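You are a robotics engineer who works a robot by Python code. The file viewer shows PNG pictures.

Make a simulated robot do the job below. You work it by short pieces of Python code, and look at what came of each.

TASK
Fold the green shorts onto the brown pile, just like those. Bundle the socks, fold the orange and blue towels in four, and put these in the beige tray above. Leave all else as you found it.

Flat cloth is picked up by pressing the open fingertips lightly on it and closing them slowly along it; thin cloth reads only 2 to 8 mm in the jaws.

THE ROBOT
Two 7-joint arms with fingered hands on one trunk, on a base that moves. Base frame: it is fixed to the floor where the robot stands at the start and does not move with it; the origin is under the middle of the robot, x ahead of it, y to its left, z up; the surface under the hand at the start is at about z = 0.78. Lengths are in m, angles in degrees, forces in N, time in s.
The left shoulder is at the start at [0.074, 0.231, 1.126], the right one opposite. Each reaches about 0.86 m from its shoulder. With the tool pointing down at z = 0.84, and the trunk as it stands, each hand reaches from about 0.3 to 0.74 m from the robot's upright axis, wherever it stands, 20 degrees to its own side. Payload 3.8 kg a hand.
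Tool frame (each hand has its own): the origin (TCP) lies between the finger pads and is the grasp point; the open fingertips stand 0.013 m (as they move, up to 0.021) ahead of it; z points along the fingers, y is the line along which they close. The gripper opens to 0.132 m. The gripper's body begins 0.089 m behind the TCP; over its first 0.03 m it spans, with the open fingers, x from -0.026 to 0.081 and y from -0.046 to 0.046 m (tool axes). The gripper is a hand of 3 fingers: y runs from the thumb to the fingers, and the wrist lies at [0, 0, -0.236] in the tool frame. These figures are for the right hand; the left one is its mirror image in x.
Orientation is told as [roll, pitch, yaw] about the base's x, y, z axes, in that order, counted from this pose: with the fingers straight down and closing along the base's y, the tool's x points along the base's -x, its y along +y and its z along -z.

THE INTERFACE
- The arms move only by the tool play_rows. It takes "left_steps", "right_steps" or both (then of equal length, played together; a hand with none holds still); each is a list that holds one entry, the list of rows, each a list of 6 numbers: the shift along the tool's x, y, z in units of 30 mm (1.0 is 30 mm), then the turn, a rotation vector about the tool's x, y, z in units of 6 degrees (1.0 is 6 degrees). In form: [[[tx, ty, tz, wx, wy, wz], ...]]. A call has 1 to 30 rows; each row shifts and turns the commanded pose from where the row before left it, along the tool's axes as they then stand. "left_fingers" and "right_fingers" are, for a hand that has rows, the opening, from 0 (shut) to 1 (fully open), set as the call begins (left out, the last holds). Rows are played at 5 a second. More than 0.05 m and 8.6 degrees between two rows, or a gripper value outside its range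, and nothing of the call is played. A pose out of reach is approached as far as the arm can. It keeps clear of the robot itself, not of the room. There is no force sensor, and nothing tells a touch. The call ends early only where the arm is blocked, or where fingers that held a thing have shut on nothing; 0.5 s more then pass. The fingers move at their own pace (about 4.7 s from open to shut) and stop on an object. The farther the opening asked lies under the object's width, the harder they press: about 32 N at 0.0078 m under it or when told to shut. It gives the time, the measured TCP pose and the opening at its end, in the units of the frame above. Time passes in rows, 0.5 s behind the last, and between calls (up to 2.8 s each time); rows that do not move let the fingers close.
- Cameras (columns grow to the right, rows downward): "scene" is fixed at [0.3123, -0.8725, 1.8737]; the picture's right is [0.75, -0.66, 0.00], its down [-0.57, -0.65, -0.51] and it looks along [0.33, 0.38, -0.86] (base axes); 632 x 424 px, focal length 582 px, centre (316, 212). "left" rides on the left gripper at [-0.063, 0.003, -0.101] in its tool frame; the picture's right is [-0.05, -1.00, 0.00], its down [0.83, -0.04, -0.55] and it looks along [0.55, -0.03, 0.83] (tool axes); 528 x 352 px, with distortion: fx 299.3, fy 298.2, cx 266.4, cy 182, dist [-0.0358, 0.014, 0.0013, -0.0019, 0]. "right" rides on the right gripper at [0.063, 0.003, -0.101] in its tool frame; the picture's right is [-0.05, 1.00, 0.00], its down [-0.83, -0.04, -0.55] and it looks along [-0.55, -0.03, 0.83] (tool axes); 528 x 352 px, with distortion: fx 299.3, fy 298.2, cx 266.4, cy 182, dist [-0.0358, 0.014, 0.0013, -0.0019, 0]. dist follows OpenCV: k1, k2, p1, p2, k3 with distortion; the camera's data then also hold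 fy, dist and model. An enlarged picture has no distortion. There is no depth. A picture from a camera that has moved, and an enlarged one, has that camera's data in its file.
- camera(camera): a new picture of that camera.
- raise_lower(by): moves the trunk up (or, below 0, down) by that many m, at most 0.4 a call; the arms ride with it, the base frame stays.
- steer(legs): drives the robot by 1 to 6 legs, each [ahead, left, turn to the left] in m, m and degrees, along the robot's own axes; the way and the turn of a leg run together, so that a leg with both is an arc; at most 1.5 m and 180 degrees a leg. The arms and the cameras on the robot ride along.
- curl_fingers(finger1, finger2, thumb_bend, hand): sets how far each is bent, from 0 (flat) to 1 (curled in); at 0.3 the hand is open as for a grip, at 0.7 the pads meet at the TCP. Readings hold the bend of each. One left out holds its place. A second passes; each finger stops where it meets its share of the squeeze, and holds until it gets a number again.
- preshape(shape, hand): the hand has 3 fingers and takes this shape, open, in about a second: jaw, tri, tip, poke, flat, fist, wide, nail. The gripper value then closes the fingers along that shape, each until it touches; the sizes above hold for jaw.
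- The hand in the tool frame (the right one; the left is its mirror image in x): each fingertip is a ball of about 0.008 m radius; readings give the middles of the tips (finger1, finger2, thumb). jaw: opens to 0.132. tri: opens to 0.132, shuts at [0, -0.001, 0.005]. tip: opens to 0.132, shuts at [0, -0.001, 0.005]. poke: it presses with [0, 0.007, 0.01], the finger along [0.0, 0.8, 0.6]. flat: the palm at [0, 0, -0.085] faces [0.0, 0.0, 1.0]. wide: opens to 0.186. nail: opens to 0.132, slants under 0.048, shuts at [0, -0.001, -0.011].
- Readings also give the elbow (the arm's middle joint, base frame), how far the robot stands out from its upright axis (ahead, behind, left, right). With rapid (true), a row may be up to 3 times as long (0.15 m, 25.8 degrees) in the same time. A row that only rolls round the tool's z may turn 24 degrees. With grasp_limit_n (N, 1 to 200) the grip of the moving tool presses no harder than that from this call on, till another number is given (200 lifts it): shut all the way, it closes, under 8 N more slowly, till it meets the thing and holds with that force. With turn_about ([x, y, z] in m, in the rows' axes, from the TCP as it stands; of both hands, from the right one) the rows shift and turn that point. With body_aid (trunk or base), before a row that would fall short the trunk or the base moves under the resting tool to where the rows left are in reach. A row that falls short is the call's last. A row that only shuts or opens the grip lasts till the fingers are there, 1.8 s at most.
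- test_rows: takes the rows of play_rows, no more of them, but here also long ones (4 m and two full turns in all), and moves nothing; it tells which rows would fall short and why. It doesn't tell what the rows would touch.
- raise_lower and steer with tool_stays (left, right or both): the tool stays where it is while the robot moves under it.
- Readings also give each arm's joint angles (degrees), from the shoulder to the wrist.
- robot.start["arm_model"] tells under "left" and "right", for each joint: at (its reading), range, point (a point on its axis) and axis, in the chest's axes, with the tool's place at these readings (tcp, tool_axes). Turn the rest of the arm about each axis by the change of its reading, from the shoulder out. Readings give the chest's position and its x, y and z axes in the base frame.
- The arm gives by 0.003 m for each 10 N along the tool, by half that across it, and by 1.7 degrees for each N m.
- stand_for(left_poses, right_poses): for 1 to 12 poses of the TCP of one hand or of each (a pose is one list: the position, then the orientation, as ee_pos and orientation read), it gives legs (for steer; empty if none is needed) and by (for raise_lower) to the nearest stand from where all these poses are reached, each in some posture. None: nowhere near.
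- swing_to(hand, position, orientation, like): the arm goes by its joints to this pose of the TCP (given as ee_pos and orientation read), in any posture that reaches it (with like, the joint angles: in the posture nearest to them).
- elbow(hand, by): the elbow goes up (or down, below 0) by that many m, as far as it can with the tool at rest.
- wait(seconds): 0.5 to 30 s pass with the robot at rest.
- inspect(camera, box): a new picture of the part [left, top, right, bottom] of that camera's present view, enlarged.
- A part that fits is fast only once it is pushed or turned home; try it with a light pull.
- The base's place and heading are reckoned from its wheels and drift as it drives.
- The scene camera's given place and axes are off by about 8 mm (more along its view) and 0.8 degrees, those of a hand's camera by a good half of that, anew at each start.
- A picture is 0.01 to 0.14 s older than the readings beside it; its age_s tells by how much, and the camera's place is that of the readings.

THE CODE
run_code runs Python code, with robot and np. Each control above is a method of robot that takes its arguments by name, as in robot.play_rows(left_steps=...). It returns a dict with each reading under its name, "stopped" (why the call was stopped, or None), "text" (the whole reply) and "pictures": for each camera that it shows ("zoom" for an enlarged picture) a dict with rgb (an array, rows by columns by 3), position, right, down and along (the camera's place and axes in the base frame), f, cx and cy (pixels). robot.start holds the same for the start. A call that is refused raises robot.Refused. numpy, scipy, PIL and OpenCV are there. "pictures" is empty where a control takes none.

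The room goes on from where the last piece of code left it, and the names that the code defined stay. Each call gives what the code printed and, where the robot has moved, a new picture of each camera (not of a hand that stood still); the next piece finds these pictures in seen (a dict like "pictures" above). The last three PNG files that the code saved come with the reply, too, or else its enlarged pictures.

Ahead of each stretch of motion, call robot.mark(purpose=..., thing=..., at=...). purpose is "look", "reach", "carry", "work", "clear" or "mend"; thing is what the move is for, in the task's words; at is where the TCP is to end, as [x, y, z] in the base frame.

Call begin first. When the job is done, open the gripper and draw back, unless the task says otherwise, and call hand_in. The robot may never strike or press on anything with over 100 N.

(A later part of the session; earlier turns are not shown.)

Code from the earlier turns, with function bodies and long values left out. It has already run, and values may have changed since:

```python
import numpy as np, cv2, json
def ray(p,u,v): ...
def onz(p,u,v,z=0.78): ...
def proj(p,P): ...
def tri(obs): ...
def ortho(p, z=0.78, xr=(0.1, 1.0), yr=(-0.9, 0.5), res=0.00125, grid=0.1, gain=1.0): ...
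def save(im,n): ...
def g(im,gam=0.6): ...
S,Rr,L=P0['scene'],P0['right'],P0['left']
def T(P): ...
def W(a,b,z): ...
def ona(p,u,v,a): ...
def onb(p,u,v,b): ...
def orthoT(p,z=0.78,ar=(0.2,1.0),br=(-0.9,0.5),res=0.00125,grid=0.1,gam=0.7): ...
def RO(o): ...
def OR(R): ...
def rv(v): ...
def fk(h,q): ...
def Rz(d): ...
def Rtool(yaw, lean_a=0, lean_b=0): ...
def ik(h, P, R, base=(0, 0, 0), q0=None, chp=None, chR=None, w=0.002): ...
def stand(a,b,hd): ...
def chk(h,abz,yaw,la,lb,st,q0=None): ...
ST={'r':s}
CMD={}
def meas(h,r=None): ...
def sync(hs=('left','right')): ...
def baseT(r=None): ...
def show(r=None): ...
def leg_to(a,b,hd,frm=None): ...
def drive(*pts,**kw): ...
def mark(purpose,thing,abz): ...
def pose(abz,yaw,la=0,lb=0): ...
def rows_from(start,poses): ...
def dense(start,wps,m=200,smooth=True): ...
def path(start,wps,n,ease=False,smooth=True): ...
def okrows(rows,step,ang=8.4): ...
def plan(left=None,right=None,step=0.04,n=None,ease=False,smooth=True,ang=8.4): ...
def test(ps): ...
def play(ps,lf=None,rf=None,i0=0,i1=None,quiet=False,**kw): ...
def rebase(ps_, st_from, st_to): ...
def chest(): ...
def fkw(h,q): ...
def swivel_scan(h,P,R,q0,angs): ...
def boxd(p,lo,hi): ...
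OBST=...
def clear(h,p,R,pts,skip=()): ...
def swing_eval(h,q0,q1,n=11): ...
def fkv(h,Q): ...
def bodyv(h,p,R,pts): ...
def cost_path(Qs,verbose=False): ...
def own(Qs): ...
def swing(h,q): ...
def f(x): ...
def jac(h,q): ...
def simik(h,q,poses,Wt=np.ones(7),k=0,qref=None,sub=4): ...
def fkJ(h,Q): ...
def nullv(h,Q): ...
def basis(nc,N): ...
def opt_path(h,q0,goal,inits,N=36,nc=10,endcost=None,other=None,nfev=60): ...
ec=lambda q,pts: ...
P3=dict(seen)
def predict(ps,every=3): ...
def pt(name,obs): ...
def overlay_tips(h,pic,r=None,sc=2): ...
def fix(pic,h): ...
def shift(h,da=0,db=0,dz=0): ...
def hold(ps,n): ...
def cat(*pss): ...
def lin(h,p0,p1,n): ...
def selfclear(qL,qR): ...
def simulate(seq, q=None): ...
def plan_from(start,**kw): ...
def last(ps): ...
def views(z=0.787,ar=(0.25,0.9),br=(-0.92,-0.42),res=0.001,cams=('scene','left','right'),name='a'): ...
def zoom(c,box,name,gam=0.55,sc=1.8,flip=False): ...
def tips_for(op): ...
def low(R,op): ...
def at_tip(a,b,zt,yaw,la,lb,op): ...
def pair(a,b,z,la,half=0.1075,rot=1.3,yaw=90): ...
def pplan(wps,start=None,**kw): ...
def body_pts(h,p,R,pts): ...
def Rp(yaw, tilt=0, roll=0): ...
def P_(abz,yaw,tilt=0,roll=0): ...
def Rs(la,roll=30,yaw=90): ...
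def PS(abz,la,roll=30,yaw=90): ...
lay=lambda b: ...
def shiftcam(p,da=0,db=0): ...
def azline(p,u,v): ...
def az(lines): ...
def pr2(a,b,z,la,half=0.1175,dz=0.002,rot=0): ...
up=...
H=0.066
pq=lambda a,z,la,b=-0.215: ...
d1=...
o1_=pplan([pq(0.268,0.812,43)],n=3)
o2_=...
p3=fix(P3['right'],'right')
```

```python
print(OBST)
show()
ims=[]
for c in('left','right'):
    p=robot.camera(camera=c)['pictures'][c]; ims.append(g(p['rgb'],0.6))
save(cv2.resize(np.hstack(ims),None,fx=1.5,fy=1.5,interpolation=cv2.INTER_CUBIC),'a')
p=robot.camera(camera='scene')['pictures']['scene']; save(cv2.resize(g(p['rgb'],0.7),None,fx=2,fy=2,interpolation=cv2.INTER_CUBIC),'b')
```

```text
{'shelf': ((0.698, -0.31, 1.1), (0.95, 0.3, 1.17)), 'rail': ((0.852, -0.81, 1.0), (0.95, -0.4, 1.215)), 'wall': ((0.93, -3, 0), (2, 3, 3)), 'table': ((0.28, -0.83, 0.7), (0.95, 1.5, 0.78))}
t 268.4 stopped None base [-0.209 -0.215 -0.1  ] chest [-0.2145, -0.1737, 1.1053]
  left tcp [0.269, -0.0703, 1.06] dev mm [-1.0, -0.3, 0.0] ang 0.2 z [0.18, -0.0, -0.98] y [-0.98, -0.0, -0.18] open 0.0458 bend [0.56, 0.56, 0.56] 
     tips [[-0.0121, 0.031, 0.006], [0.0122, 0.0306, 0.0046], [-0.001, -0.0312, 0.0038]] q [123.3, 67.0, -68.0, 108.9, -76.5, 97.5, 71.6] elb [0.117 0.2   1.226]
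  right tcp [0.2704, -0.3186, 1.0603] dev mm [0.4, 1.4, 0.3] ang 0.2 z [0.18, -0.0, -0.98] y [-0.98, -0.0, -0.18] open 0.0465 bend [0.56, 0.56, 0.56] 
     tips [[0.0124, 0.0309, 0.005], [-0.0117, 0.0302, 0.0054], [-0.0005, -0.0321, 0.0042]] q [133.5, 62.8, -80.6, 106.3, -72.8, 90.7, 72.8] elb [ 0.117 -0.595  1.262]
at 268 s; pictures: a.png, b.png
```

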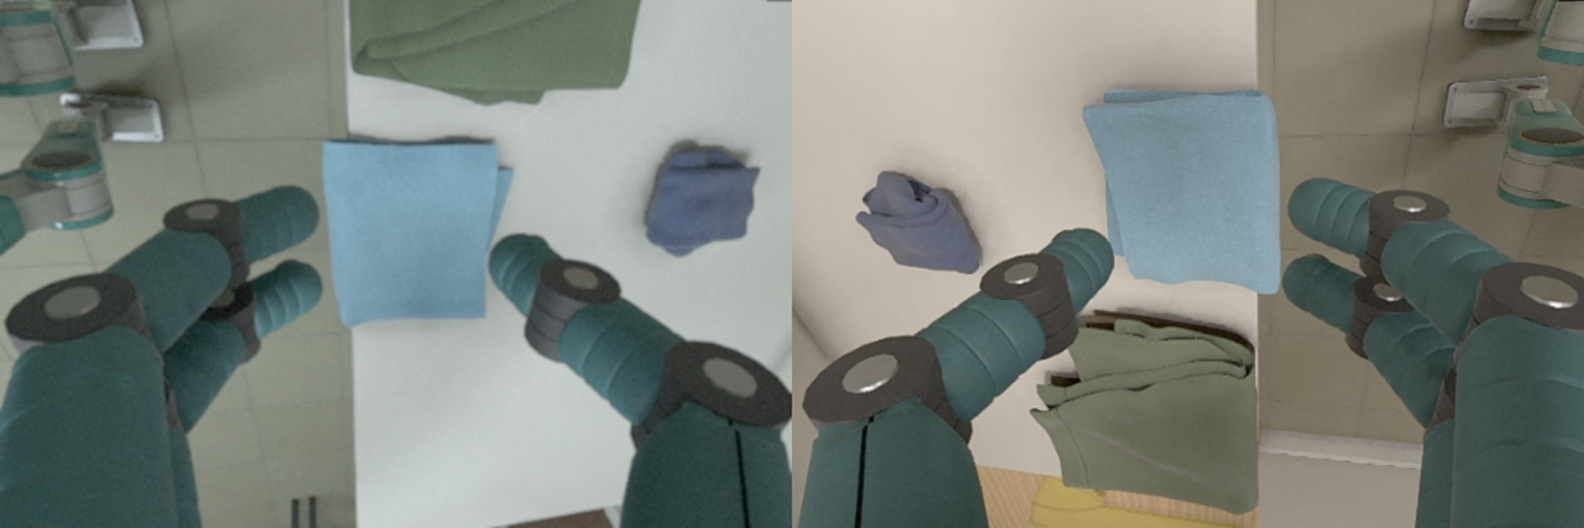

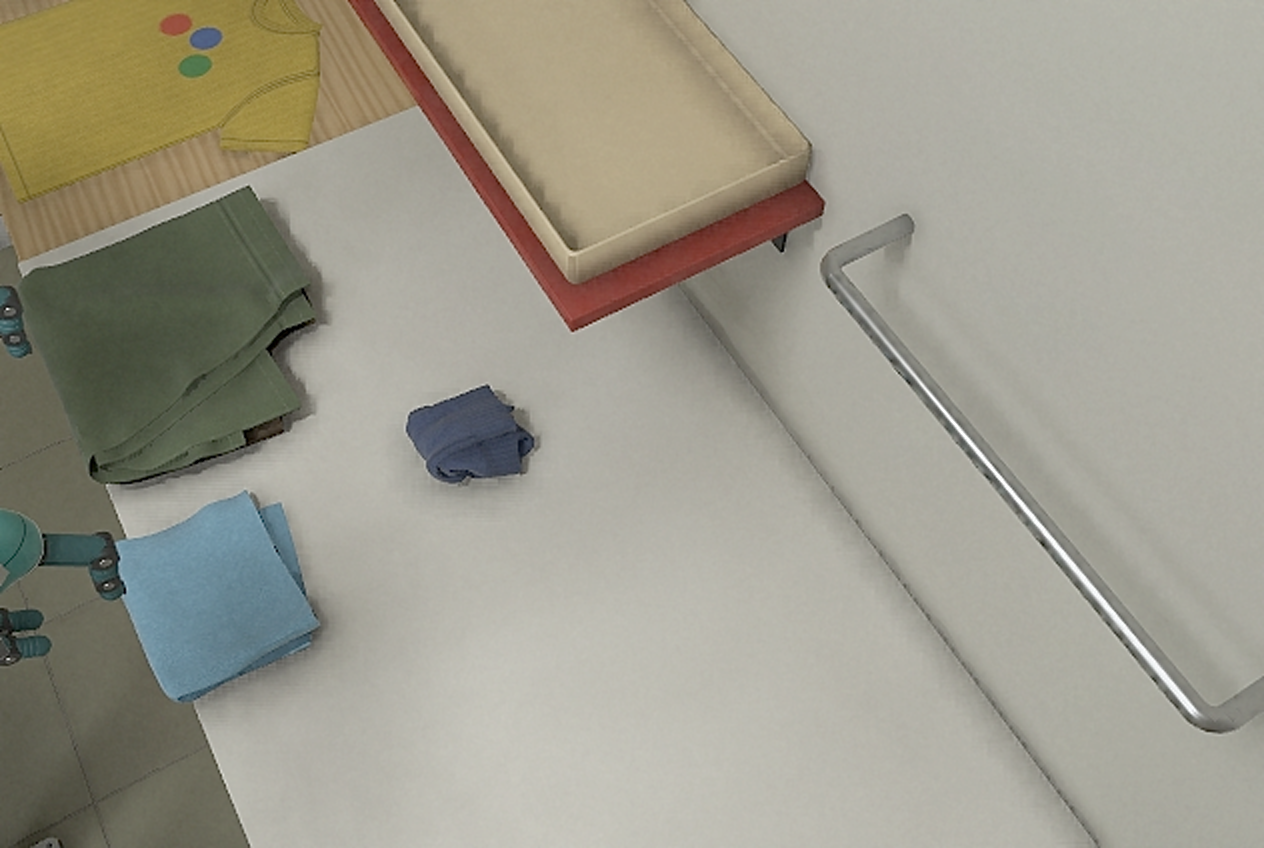

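```python
print(ST['r']['text'])
OBST['lwall']=((-3,1.11,0),(2,3,3))
OBST['shelf2']=((0.68,0.3,1.08),(0.95,1.15,1.25))
for st in [(-0.10,0.48,20),(-0.05,0.45,25),(-0.03,0.45,35),(-0.0,0.42,30),(-0.05,0.5,40)]:
    print('====',st)
    now=tuple(baseT()); cur={h:rebase([CMD[h]],now,st)[0] for h in CMD}
    for yaw in (90+st[2],90):
        ps=plan_from(cur,left=[pose((0.33,0.93,1.03),yaw,0,0),pose((0.36,0.95,0.80),yaw,0,0)])
        simulate([('ride',st),('rows',ps)])
```

```text
time_s: 268.4
left_ee_pos: [0.2507, -0.1203, 1.06]
left_orientation: [-10.1, 0.2, 79.0]
left_opening: 0.0458
left_shape: jaw
left_bend: [0.56, 0.56, 0.56]
left_fingertips: [[-0.0121, 0.031, 0.006], [0.0122, 0.0306, 0.0046], [-0.001, -0.0312, 0.0038]]
left_joint angles: [123.3, 67.0, -68.0, 108.9, -76.5, 97.5, 71.6]
left_elbow: [0.1529, 0.174, 1.226]
right_ee_pos: [0.2046, -0.3643, 1.0603]
right_orientation: [-10.1, 0.2, 79.0]
right_opening: 0.0465
right_shape: jaw
right_bend: [0.56, 0.56, 0.56]
right_fingertips: [[0.0124, 0.0309, 0.005], [-0.0117, 0.0302, 0.0054], [-0.0005, -0.0321, 0.0042]]
right_joint angles: [133.5, 62.8, -80.6, 106.3, -72.8, 90.7, 72.8]
right_elbow: [0.0018, -0.606, 1.2621]
left joints allow a turn about the tool's z of: [240.0, -100.0]
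right joints allow a turn about the tool's z of: [100.0, -240.0]
trunk travel left (down, up): [-0.404, 0.078]
robot x, y, heading: [-0.2461, -0.1707, -11.1]
stands out: [0.54, 0.28, 0.48, 0.45]
chest position: [-0.2145, -0.1737, 1.1053]
chest axes: [[0.9016, -0.1768, -0.3949], [0.1924, 0.9813, 0.0], [0.3875, -0.0759, 0.9187]]
==== (-0.1, 0.48, 20)
ride -> {'left': array([0.3 , 0.78, 1.06]), 'right': array([0.386, 0.546, 1.06 ])}
rows left 14 q [ 96.  63. -78.  77. -88.  78.  36.] err 0.000 lim [ 48.  74.  69.  40.  76.  13. 108.] {'shelf': 0.604, 'rail': 1.285, 'wall': 0.51, 'table': 0.007, 'lwall': 0.052, 'shelf2': 0.276} elb [0.071 1.    1.097]
rows right 14 q [133.  63. -81. 106. -73.  91.  73.] err 0.000 lim [37. 84. 66. 38. 91. 24. 99.] {'shelf': 0.32, 'rail': 0.766, 'wall': 0.493, 'table': 0.267, 'lwall': 0.522, 'shelf2': 0.243} elb [0.337 0.234 1.261]
   self (0.179, [0.167, 0.154]) hand dist max 0.482
ride -> {'left': array([0.3 , 0.78, 1.06]), 'right': array([0.386, 0.546, 1.06 ])}
rows left 14 q [ 95.  62. -77.  77. -89.  79.  16.] err 0.000 lim [ 49.  74.  70.  40.  75.  13. 112.] {'shelf': 0.604, 'rail': 1.286, 'wall': 0.508, 'table': 0.007, 'lwall': 0.052, 'shelf2': 0.276} elb [0.071 1.    1.095]
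rows right 14 q [133.  63. -81. 106. -73.  91.  73.] err 0.000 lim [37. 84. 66. 38. 91. 24. 99.] {'shelf': 0.32, 'rail': 0.766, 'wall': 0.493, 'table': 0.267, 'lwall': 0.522, 'shelf2': 0.243} elb [0.337 0.234 1.261]
   self (0.181, [0.167, 0.154]) hand dist max 0.482
==== (-0.05, 0.45, 25)
ride -> {'left': array([0.322, 0.784, 1.06 ]), 'right': array([0.429, 0.558, 1.06 ])}
rows left 14 q [ 96.  64. -78.  80. -89.  78.  38.] err 0.000 lim [ 48.  74.  69.  39.  75.  13. 108.] {'shelf': 0.595, 'rail': 1.28, 'wall': 0.512, 'table': 0.007, 'lwall': 0.066, 'shelf2': 0.28} elb [0.07  0.986 1.099]
rows right 14 q [133.  63. -81. 106. -73.  91.  73.] err 0.000 lim [37. 84. 66. 38. 91. 24. 99.] {'shelf': 0.253, 'rail': 0.732, 'wall': 0.452, 'table': 0.267, 'lwall': 0.511, 'shelf2': 0.202} elb [0.407 0.243 1.261]
   self (0.18, [0.167, 0.154]) hand dist max 0.476
ride -> {'left': array([0.322, 0.784, 1.06 ]), 'right': array([0.429, 0.558, 1.06 ])}
rows left 14 q [ 95.  64. -77.  80. -89.  78.  13.] err 0.000 lim [ 49.  74.  70.  39.  75.  13. 112.] {'shelf': 0.595, 'rail': 1.28, 'wall': 0.508, 'table': 0.007, 'lwall': 0.065, 'shelf2': 0.28} elb [0.069 0.986 1.096]
rows right 14 q [133.  63. -81. 106. -73.  91.  73.] err 0.000 lim [37. 84. 66. 38. 91. 24. 99.] {'shelf': 0.253, 'rail': 0.732, 'wall': 0.452, 'table': 0.267, 'lwall': 0.511, 'shelf2': 0.202} elb [0.407 0.243 1.261]
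   self (0.181, [0.167, 0.154]) hand dist max 0.476
==== (-0.03, 0.45, 35)
ride -> {'left': array([0.279, 0.844, 1.06 ]), 'right': array([0.423, 0.639, 1.06 ])}
rows left 13 q [100.  50. -79.  72. -90.  80.  44.] err 0.000 lim [ 48.  73.  68.  43.  74.  13. 108.] {'shelf': 0.65, 'rail': 1.334, 'wall': 0.515, 'table': 0.007, 'lwall': 0.082, 'shelf2': 0.273} elb [0.066 0.965 1.09 ]
rows right 13 q [133.  63. -81. 106. -73.  91.  73.] err 0.000 lim [37. 84. 66. 38. 91. 24. 99.] {'shelf': 0.208, 'rail': 0.776, 'wall': 0.422, 'table': 0.267, 'lwall': 0.431, 'shelf2': 0.172} elb [0.456 0.326 1.261]
   self (0.163, [0.149, 0.154]) hand dist max 0.410
ride -> {'left': array([0.279, 0.844, 1.06 ]), 'right': array([0.423, 0.639, 1.06 ])}
rows left 16 q [ 99.  50. -77.  72. -91.  81.   9.] err 0.000 lim [ 48.  73.  70.  40.  73.  13. 109.] {'shelf': 0.645, 'rail': 1.327, 'wall': 0.508, 'table': 0.007, 'lwall': 0.075, 'shelf2': 0.276} elb [0.065 0.965 1.085]
rows right 16 q [133.  63. -81. 106. -73.  91.  73.] err 0.000 lim [37. 84. 66. 38. 91. 24. 99.] {'shelf': 0.208, 'rail': 0.776, 'wall': 0.422, 'table': 0.267, 'lwall': 0.431, 'shelf2': 0.172} elb [0.456 0.326 1.261]
   self (0.156, [0.149, 0.154]) hand dist max 0.410
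==== (-0.0, 0.42, 30)
ride -> {'left': array([0.342, 0.785, 1.06 ]), 'right': array([0.467, 0.569, 1.06 ])}
rows left 14 q [ 96.  65. -78.  82. -89.  77.  39.] err 0.000 lim [ 48.  73.  69.  39.  75.  13. 108.] {'shelf': 0.585, 'rail': 1.272, 'wall': 0.513, 'table': 0.007, 'lwall': 0.083, 'shelf2': 0.281} elb [0.068 0.966 1.1  ]
rows right 14 q [133.  63. -81. 106. -73.  91.  73.] err 0.000 lim [37. 84. 66. 38. 91. 24. 99.] {'shelf': 0.19, 'rail': 0.705, 'wall': 0.405, 'table': 0.267, 'lwall': 0.501, 'shelf2': 0.16} elb [0.473 0.254 1.261]
   self (0.18, [0.167, 0.154]) hand dist max 0.474
ride -> {'left': array([0.342, 0.785, 1.06 ]), 'right': array([0.467, 0.569, 1.06 ])}
rows left 15 q [ 95.  64. -77.  82. -90.  78.   9.] err 0.000 lim [ 49.  73.  70.  38.  74.  13. 111.] {'shelf': 0.582, 'rail': 1.268, 'wall': 0.508, 'table': 0.007, 'lwall': 0.075, 'shelf2': 0.281} elb [0.067 0.966 1.096]
rows right 15 q [133.  63. -81. 106. -73.  91.  73.] err 0.000 lim [37. 84. 66. 38. 91. 24. 99.] {'shelf': 0.19, 'rail': 0.705, 'wall': 0.405, 'table': 0.267, 'lwall': 0.501, 'shelf2': 0.16} elb [0.473 0.254 1.261]
   self (0.177, [0.167, 0.154]) hand dist max 0.474
==== (-0.05, 0.5, 40)
ride -> {'left': array([0.223, 0.919, 1.06 ]), 'right': array([0.384, 0.728, 1.06 ])}
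rows left 13 q [104.  37. -81.  65. -90.  80.  51.] err 0.000 lim [ 46.  60.  66.  45.  74.  14. 104.] {'shelf': 0.678, 'rail': 1.378, 'wall': 0.517, 'table': 0.007, 'lwall': 0.04, 'shelf2': 0.273} elb [0.066 0.978 1.086]
rows right 13 q [133.  63. -81. 106. -73.  91.  73.] err 0.000 lim [37. 84. 66. 38. 91. 24. 99.] {'shelf': 0.242, 'rail': 0.863, 'wall': 0.433, 'table': 0.267, 'lwall': 0.34, 'shelf2': 0.183} elb [0.445 0.419 1.261]
   self (0.119, [0.125, 0.154]) hand dist max 0.343
ride -> {'left': array([0.223, 0.919, 1.06 ]), 'right': array([0.384, 0.728, 1.06 ])}
rows left 17 q [103.  37. -79.  65. -91.  81.  11.] err 0.000 lim [ 47.  60.  68.  40.  73.  13. 107.] {'shelf': 0.677, 'rail': 1.378, 'wall': 0.508, 'table': 0.007, 'lwall': 0.035, 'shelf2': 0.273} elb [0.066 0.978 1.081]
rows right 17 q [133.  63. -81. 106. -73.  91.  73.] err 0.000 lim [37. 84. 66. 38. 91. 24. 99.] {'shelf': 0.242, 'rail': 0.863, 'wall': 0.433, 'table': 0.267, 'lwall': 0.34, 'shelf2': 0.183} elb [0.445 0.419 1.261]
   self (0.118, [0.125, 0.154]) hand dist max 0.343
at 268 s; pictures: none, as the robot has not moved
```

```python
mark('reach','orange towel',(0.30,0.78,1.06))
r=drive((-0.09,0.46,22))
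ims=[]
for c in('left','right'):
    p=robot.camera(camera=c)['pictures'][c]; ims.append(g(p['rgb'],0.6)[::-1,::-1])
save(cv2.resize(np.hstack(ims),None,fx=1.5,fy=1.5,interpolation=cv2.INTER_CUBIC),'a')
```

```text
[[0.2464927897131493, 0.6436177639535937, 22.1]]
t 274.7 stopped None base [-0.097  0.481 22.   ] chest [0.0269, 0.4953, 1.1051]
  left tcp [0.2912, 0.7914, 1.06] dev mm [0.0, 0.0, 0.0] ang 0.0 z [0.16, 0.06, -0.98] y [-0.91, -0.38, -0.18] open 0.0458 bend [0.56, 0.56, 0.56] 
     tips [[-0.0121, 0.031, 0.006], [0.0122, 0.0306, 0.0046], [-0.001, -0.0312, 0.0038]] q [123.3, 67.0, -68.0, 108.9, -76.5, 97.5, 71.6] elb [0.048 0.984 1.226]
  right tcp [0.3867, 0.5617, 1.0604] dev mm [0.0, 0.0, 0.0] ang 0.0 z [0.16, 0.06, -0.98] y [-0.91, -0.37, -0.18] open 0.0465 bend [0.56, 0.56, 0.56] 
     tips [[0.0124, 0.0309, 0.005], [-0.0117, 0.0302, 0.0054], [-0.0005, -0.0321, 0.0042]] q [133.5, 62.8, -80.6, 106.4, -72.8, 90.7, 72.8] elb [0.35  0.249 1.262]
at 275 s; pictures: scene, right, left, a.png
```

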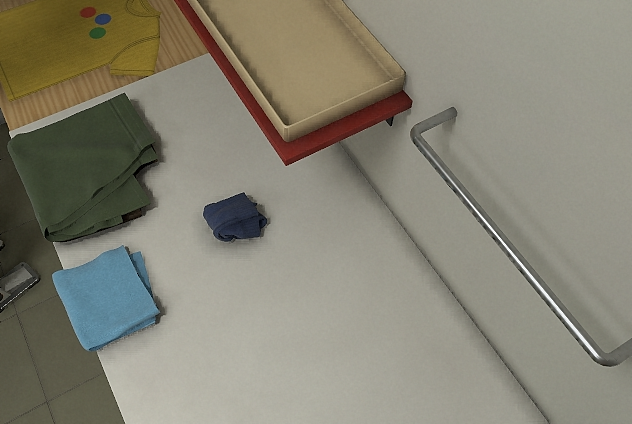

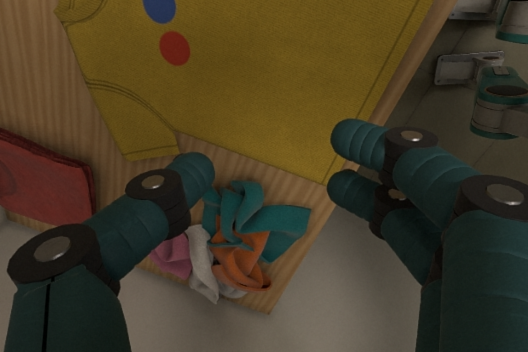

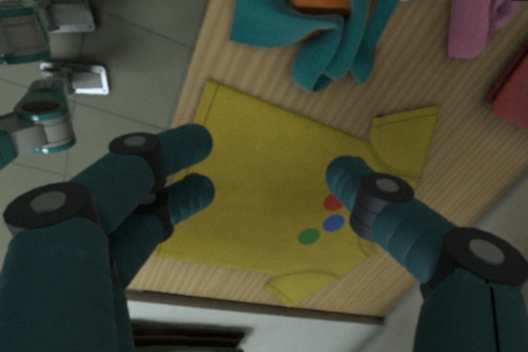

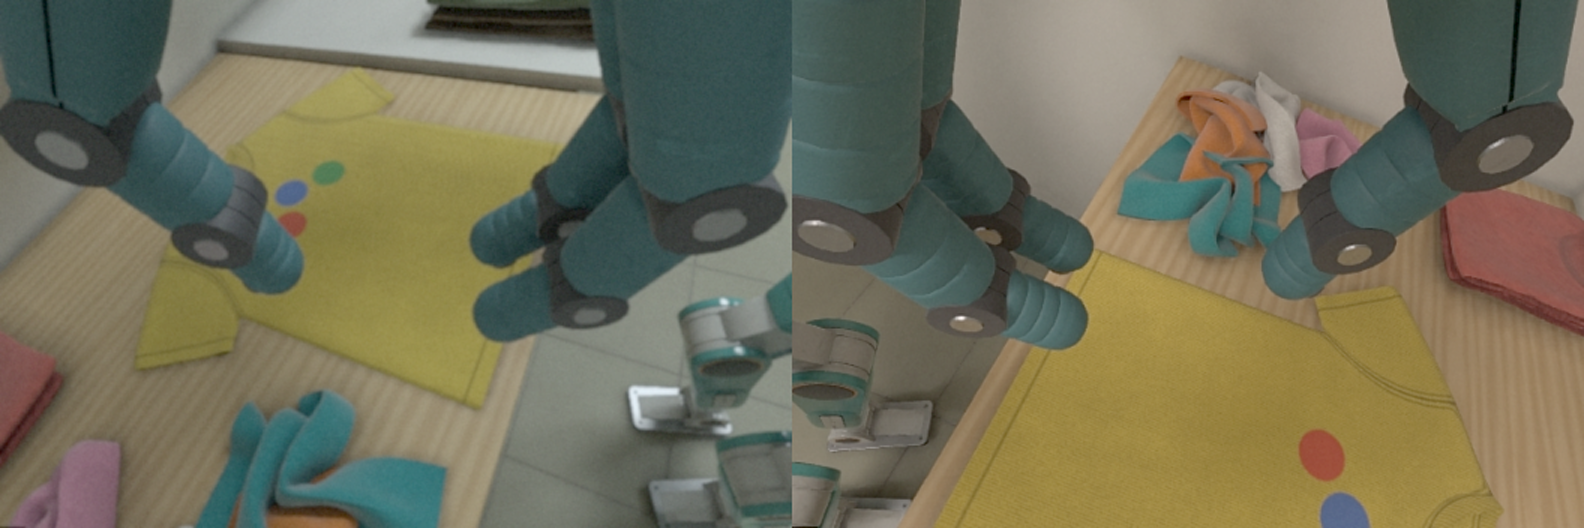

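```python
zR=zoom('right',[180,190,320,310],'a',gam=0.5,sc=2.2,flip=True)
zR2=zoom('right',[195,215,285,305],'b',gam=0.5,sc=2.4,flip=True)
zL=zoom('left',[220,0,410,100],'c',gam=0.5,sc=2.0,flip=True)
print(zR['rgb'].shape,zR2['rgb'].shape,zL['rgb'].shape)
```

```text
(354, 528, 3) (354, 528, 3) (354, 528, 3)
at 275 s; pictures: a.png, b.png, c.png
```

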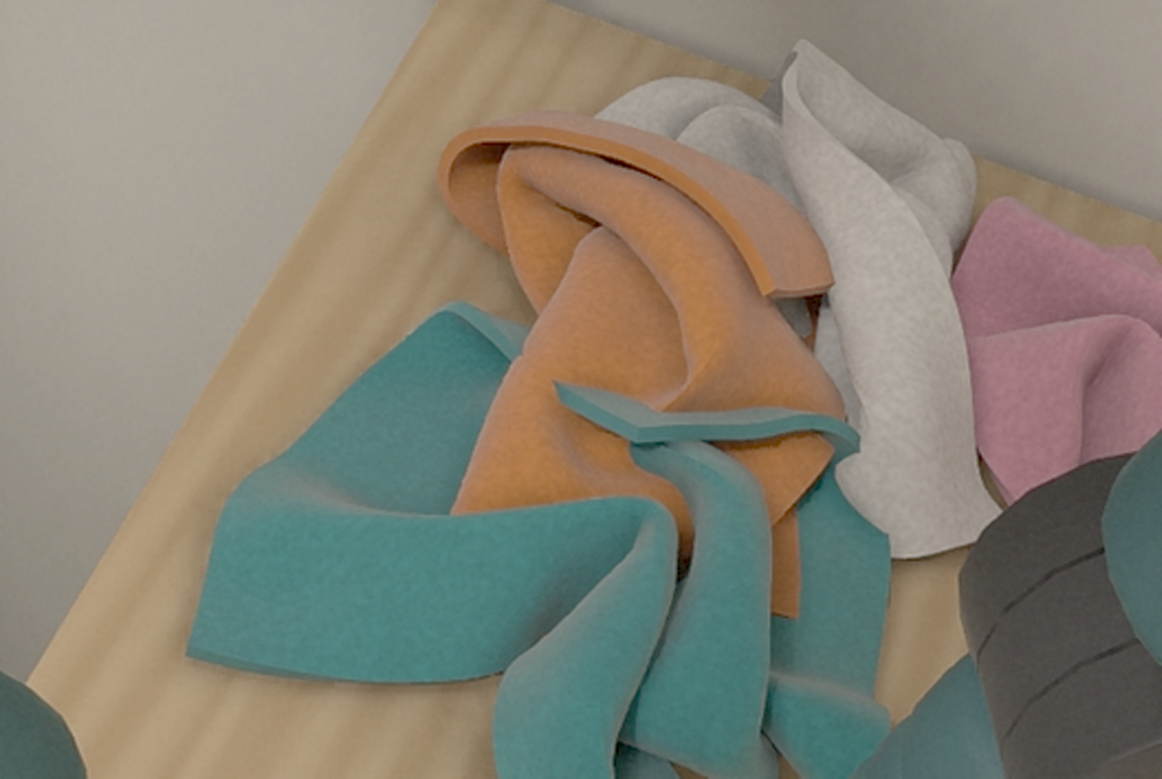

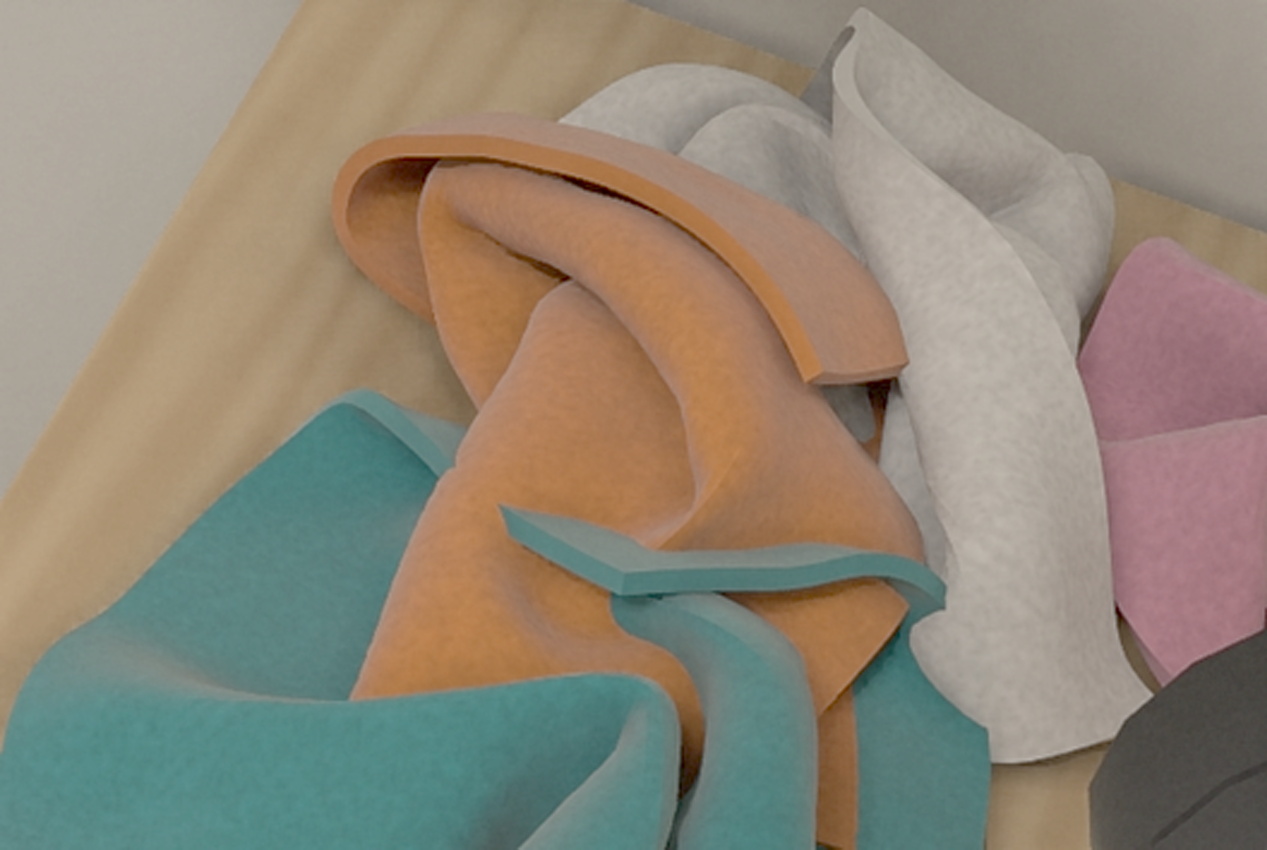

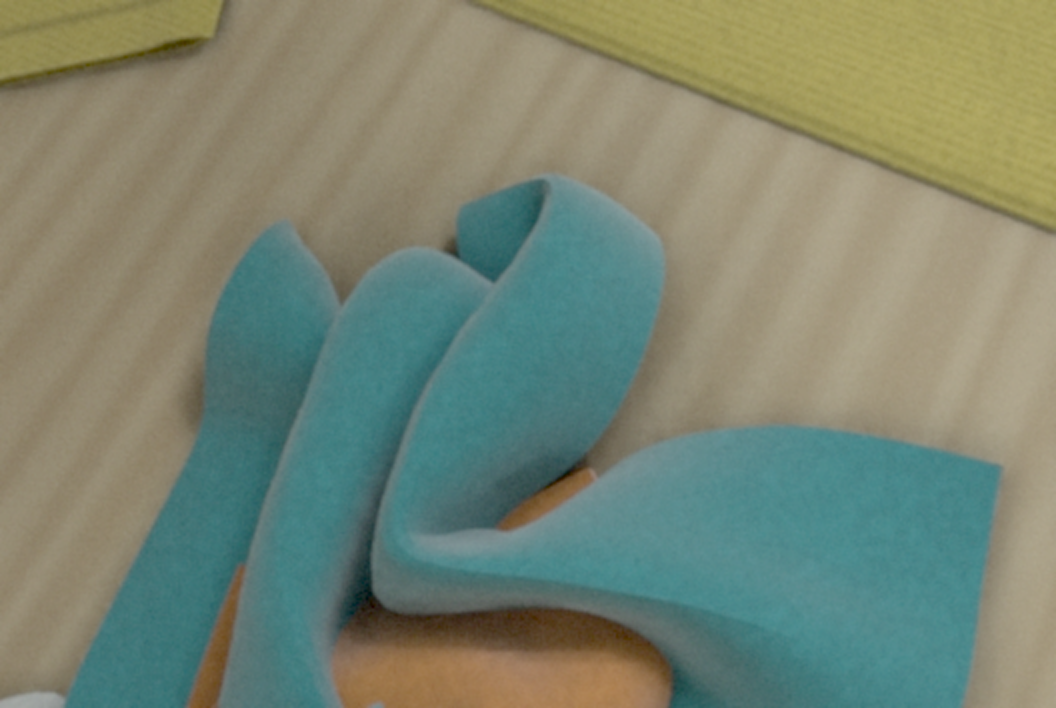

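```python
import os
print(os.getcwd(),[(f,os.path.getsize(f)) for f in os.listdir('.')][:60])
pics={}
def walk(name,o,d=0):
    if isinstance(o,dict):
        if 'rgb' in o and 'position' in o: pics[name]=o; return
        if d<3:
            for k,v in list(o.items()): walk(name+'.'+str(k),v,d+1)
    elif isinstance(o,(list,tuple)) and d<3 and len(o)<30:
        for i,v in enumerate(o): walk(name+'.%d'%i,v,d+1)
for k,v in list(globals().items()):
    if k in('pics',) or k.startswith('__'): continue
    walk(k,v)
walk('start',robot.start)
for k,p in pics.items(): print(k,p['rgb'].shape,np.round(T(p['position']),2),np.round(T(p['along']),2),round(p['f']))
s=robot.start['pictures']
save(cv2.resize(g(s['scene']['rgb'],0.7),None,fx=2,fy=2,interpolation=cv2.INTER_CUBIC),'a')
save(cv2.resize(np.hstack([g(s[c]['rgb'],0.6) for c in('left','right')]),None,fx=1.5,fy=1.5,interpolation=cv2.INTER_CUBIC),'b')
```

```text
/workdir/runs/start0 [('now.json', 79), ('.link', 20480), ('left0.png', 592630), ('o_scene.png', 651261), ('.new', 81), ('a.png', 711159), ('.mark', 0), ('o_left.png', 154012), ('c.png', 626132), ('.shown', 4096), ('right0.png', 537268), ('scene0.png', 1089851), ('printed.txt', 0), ('pics', 28672), ('o_right.png', 492851), ('b.png', 807454)]
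seen.scene (424, 632, 3) [ 0.47 -0.8   1.87] [ 0.26  0.44 -0.86] 582
seen.right (352, 528, 3) [0.39 0.5  1.16] [-0.05  0.58 -0.82] 299
seen.left (352, 528, 3) [0.25 0.84 1.16] [ 0.37 -0.45 -0.81] 299
s.pictures.scene (424, 632, 3) [ 0.47 -0.8   1.87] [ 0.26  0.44 -0.86] 582
s.pictures.right (352, 528, 3) [ 0.3  -0.33  1.39] [ 0.55  0.08 -0.83] 299
s.pictures.left (352, 528, 3) [0.43 0.04 1.31] [-0.54 -0.13 -0.83] 299
p (352, 528, 3) [0.39 0.5  1.16] [-0.05  0.58 -0.82] 299
P0.scene (424, 632, 3) [ 0.47 -0.8   1.87] [ 0.26  0.44 -0.86] 582
P0.right (352, 528, 3) [ 0.3  -0.33  1.39] [ 0.55  0.08 -0.83] 299
P0.left (352, 528, 3) [0.43 0.04 1.31] [-0.54 -0.13 -0.83] 299
Z0.a (424, 632, 3) [ 0.47 -0.8   1.87] [ 0.26  0.44 -0.86] 1372
Z0.b (354, 528, 3) [ 0.3  -0.33  1.39] [ 0.55  0.08 -0.83] 639
Z0.c (354, 528, 3) [0.43 0.04 1.31] [-0.54 -0.13 -0.83] 517
Z0.rail (424, 632, 3) [ 0.47 -0.8   1.87] [ 0.26  0.44 -0.86] 797
Z0.sh1 (354, 528, 3) [ 0.44 -0.7   1.39] [ 0.5   0.23 -0.83] 1020
Z0.left1 (354, 528, 3) [ 0.69 -0.56  1.06] [0.01 0.98 0.19] 865
Z0.left2 (354, 528, 3) [ 0.69 -0.56  1.06] [0.01 0.98 0.19] 655
Z0.tray (354, 528, 3) [ 0.34 -0.49  1.41] [ 0.71  0.55 -0.44] 385
S (424, 632, 3) [ 0.47 -0.8   1.87] [ 0.26  0.44 -0.86] 582
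Rr (352, 528, 3) [ 0.3  -0.33  1.39] [ 0.55  0.08 -0.83] 299
L (352, 528, 3) [0.43 0.04 1.31] [-0.54 -0.13 -0.83] 299
l2 (354, 528, 3) [ 0.7  -0.56  1.06] [0.01 0.98 0.19] 655
P1.scene (424, 632, 3) [ 0.47 -0.8   1.87] [ 0.26  0.44 -0.86] 582
P1.right (352, 528, 3) [ 0.44 -0.7   1.39] [ 0.5   0.23 -0.83] 299
P1.left (352, 528, 3) [ 0.46 -0.31  1.31] [-0.48 -0.28 -0.83] 299
z (354, 528, 3) [0.47 0.08 1.11] [ 0.11 -0.88 -0.46] 1044
P2.scene (424, 632, 3) [ 0.47 -0.8   1.87] [ 0.26  0.44 -0.86] 582
P2.right (352, 528, 3) [ 0.57 -0.61  1.19] [ 0.29  0.53 -0.8 ] 299
P2.left (352, 528, 3) [ 0.41 -0.22  1.17] [-0.28 -0.48 -0.83] 299
PL1 (352, 528, 3) [ 0.36 -0.14  1.  ] [ 0.03 -0.56 -0.83] 299
P3.scene (424, 632, 3) [ 0.47 -0.8   1.87] [ 0.26  0.44 -0.86] 582
P3.right (352, 528, 3) [ 0.69 -0.56  1.06] [0.01 0.98 0.19] 299
P3.left (352, 528, 3) [ 0.36 -0.14  1.  ] [ 0.03 -0.56 -0.83] 299
z2 (354, 528, 3) [ 0.69 -0.56  1.06] [0.01 0.98 0.19] 655
P4.scene (424, 632, 3) [ 0.47 -0.8   1.87] [ 0.26  0.44 -0.86] 582
P4.right (352, 528, 3) [ 0.75 -0.44  0.94] [ 0.03  0.68 -0.74] 299
P4.left (352, 528, 3) [ 0.36 -0.14  1.  ] [ 0.03 -0.56 -0.83] 299
pl (352, 528, 3) [ 0.36 -0.14  1.  ] [ 0.03 -0.56 -0.83] 299
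P5.scene (424, 632, 3) [ 0.47 -0.8   1.87] [ 0.26  0.44 -0.86] 582
P5.right (352, 528, 3) [ 0.69 -0.68  0.99] [ 0.17  0.84 -0.51] 299
P5.left (352, 528, 3) [ 0.41 -0.41  1.13] [ 0.02 -0.55 -0.83] 299
P6.scene (424, 632, 3) [ 0.47 -0.8   1.87] [ 0.26  0.44 -0.86] 582
P6.right (352, 528, 3) [ 0.69 -0.68  0.99] [ 0.17  0.84 -0.51] 299
P6.left (352, 528, 3) [ 0.41 -0.41  1.13] [ 0.03 -0.55 -0.83] 299
Pn.scene (424, 632, 3) [ 0.47 -0.8   1.87] [ 0.26  0.44 -0.86] 582
Pn.right (352, 528, 3) [ 0.69 -0.68  0.99] [ 0.17  0.84 -0.51] 299
Pn.left (352, 528, 3) [ 0.41 -0.41  1.13] [ 0.03 -0.55 -0.83] 299
P7.scene (424, 632, 3) [ 0.47 -0.8   1.87] [ 0.26  0.44 -0.86] 582
P7.right (352, 528, 3) [ 0.7  -0.78  0.89] [ 0.17  0.89 -0.42] 299
P7.left (352, 528, 3) [ 0.39 -0.8   0.96] [ 0.03 -0.06 -1.  ] 299
P8.scene (424, 632, 3) [ 0.47 -0.8   1.87] [ 0.26  0.44 -0.86] 582
P8.left (352, 528, 3) [ 0.39 -0.77  1.03] [ 0.03 -0.27 -0.96] 299
P8.right (352, 528, 3) [ 0.7  -0.81  0.98] [ 0.14  0.8  -0.58] 299
za (354, 528, 3) [ 0.53 -0.41  0.9 ] [-0.55 -0.02 -0.83] 472
zb (424, 632, 3) [ 0.47 -0.8   1.87] [ 0.26  0.44 -0.86] 1646
zc (354, 528, 3) [ 0.39 -0.77  1.03] [ 0.03 -0.27 -0.96] 430
P9.scene (424, 632, 3) [ 0.47 -0.8   1.87] [ 0.26  0.44 -0.86] 582
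P9.left (352, 528, 3) [ 0.42 -0.66  1.05] [ 0.03 -0.56 -0.83] 299
P9.right (352, 528, 3) [ 0.6  -0.9   1.05] [ 0.03  0.55 -0.83] 299
sa (424, 632, 3) [ 0.47 -0.8   1.87] [ 0.26  0.44 -0.86] 1372
rb (354, 528, 3) [ 0.3  -0.33  1.39] [ 0.55  0.08 -0.83] 639
zs (424, 632, 3) [ 0.47 -0.8   1.87] [ 0.26  0.44 -0.86] 1646
l1z (354, 528, 3) [ 0.7  -0.56  1.06] [0.01 0.98 0.19] 865
lp (352, 528, 3) [ 0.6  -0.07  1.09] [ 0.32 -0.82 -0.48] 299
R1 (352, 528, 3) [ 0.44 -0.7   1.39] [ 0.5   0.23 -0.83] 299
R0p (352, 528, 3) [ 0.3  -0.33  1.39] [ 0.55  0.08 -0.83] 299
zt (354, 528, 3) [ 0.34 -0.49  1.41] [ 0.71  0.55 -0.44] 385
Q1.scene (424, 632, 3) [ 0.47 -0.8   1.87] [ 0.26  0.44 -0.86] 582
Q1.right (352, 528, 3) [ 0.67 -0.92  1.24] [ 0.49  0.56 -0.67] 299
Q1.left (352, 528, 3) [ 0.64 -0.43  1.25] [ 0.5  -0.55 -0.67] 299
zr1 (354, 528, 3) [ 0.67 -0.92  1.24] [ 0.49  0.56 -0.67] 805
Q2.scene (424, 632, 3) [ 0.47 -0.8   1.87] [ 0.26  0.44 -0.86] 582
Q2.right (352, 528, 3) [ 0.7  -0.79  1.3 ] [ 0.68  0.55 -0.49] 299
Q2.left (352, 528, 3) [ 0.7  -0.42  1.3 ] [ 0.67 -0.55 -0.49] 299
zR (354, 528, 3) [0.39 0.5  1.16] [-0.05  0.58 -0.82] 874
zL (354, 528, 3) [0.25 0.84 1.16] [ 0.37 -0.45 -0.81] 816
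zz (354, 528, 3) [ 0.7  -0.42  1.3 ] [ 0.67 -0.55 -0.49] 1029
p3 (352, 528, 3) [ 0.7  -0.56  1.06] [0.01 0.98 0.19] 299
zR2 (354, 528, 3) [0.39 0.5  1.16] [-0.05  0.58 -0.82] 1166
start.pictures.scene (424, 632, 3) [ 0.47 -0.8   1.87] [ 0.26  0.44 -0.86] 582
start.pictures.right (352, 528, 3) [ 0.3  -0.33  1.39] [ 0.55  0.08 -0.83] 299
start.pictures.left (352, 528, 3) [0.43 0.04 1.31] [-0.54 -0.13 -0.83] 299
at 275 s; pictures: a.png, b.png
```

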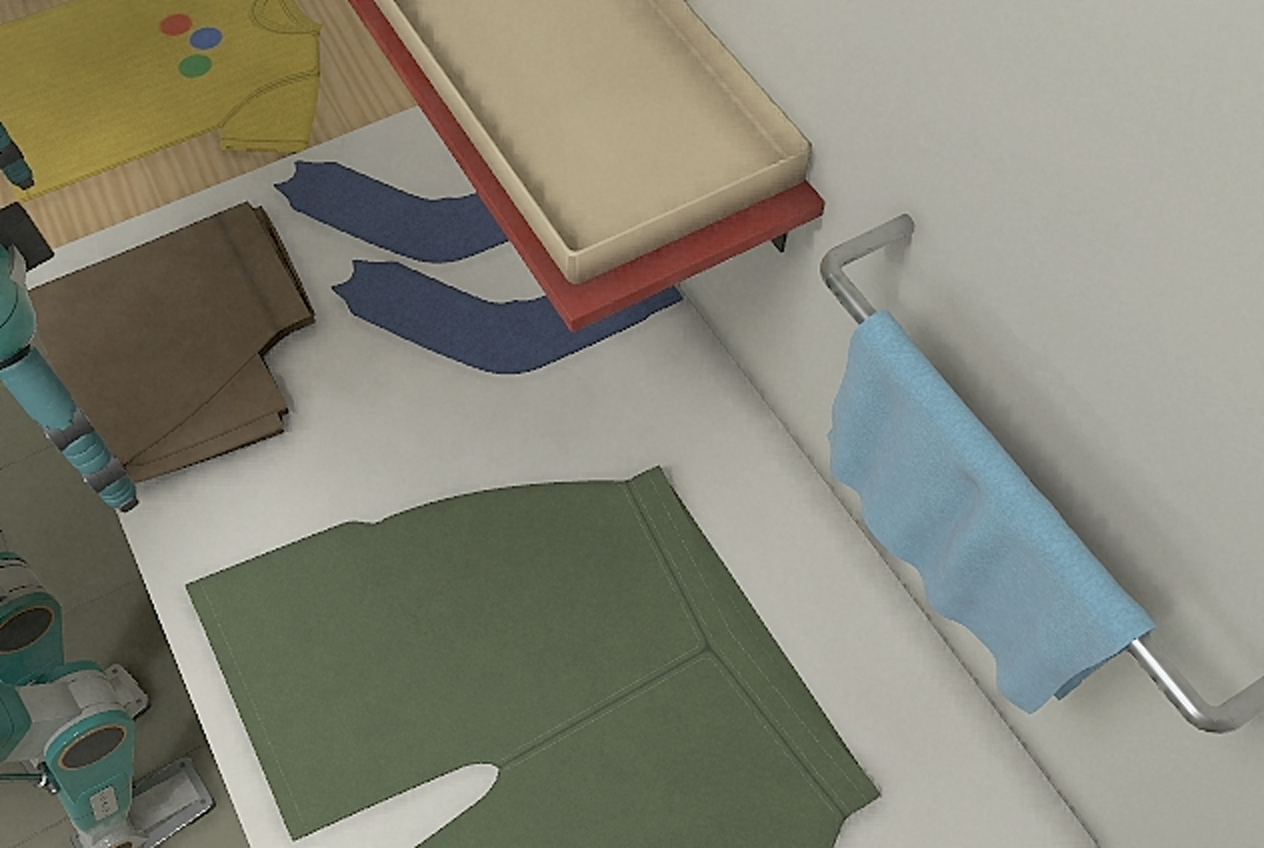

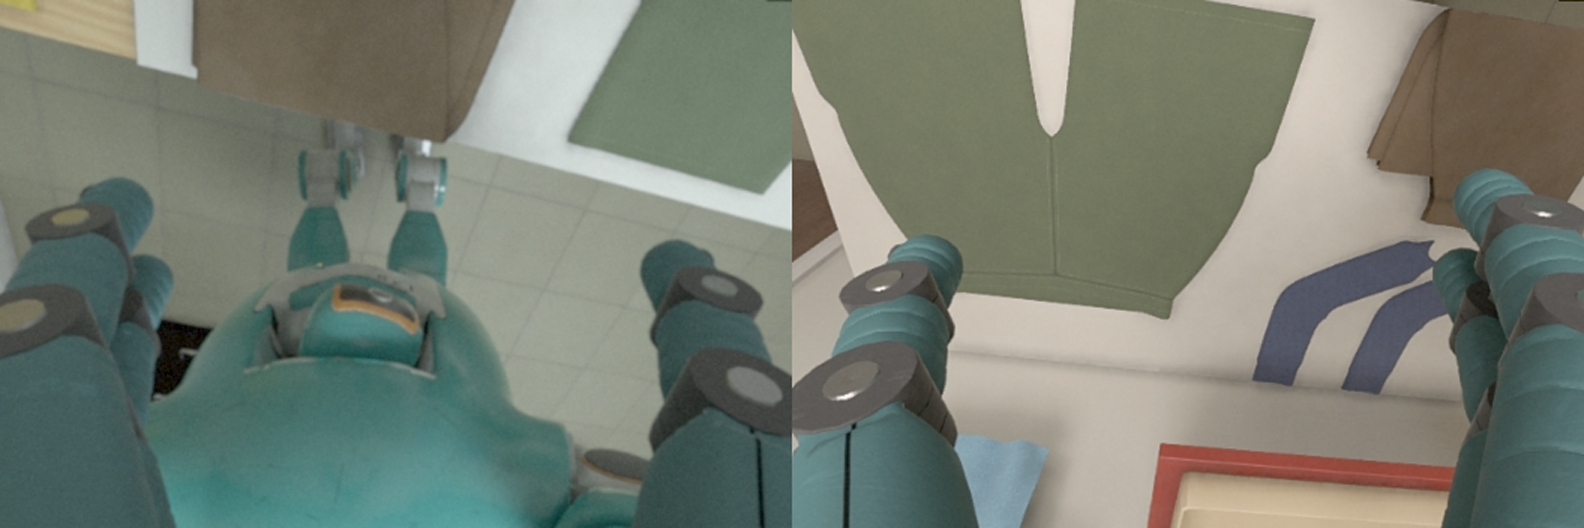

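```python
def sheet(names,name,sc=1.4,cols=2,gam=0.55):
    ims=[]
    for n in names:
        p=pics[n]; im=g(p['rgb'],gam)
        if np.array(p['down'])[2]>0: im=im[::-1,::-1]
        im=cv2.resize(np.ascontiguousarray(im),(int(528*sc),int(352*sc)),interpolation=cv2.INTER_CUBIC); cv2.putText(im,n,(5,20),0,0.6,(255,0,0),2); ims.append(im)
    while len(ims)%cols: ims.append(ims[0]*0)
    save(np.vstack([np.hstack(ims[i:i+cols]) for i in range(0,len(ims),cols)]),name)
sheet(['Z0.left1','Z0.left2','P3.right','Z0.tray'],'a')
sheet(['z','lp','Q2.left','Q2.right'],'b')
sheet(['P1.left','P7.left','P9.left','Q1.left'],'c')
```

```text
at 275 s; pictures: a.png, b.png, c.png
```

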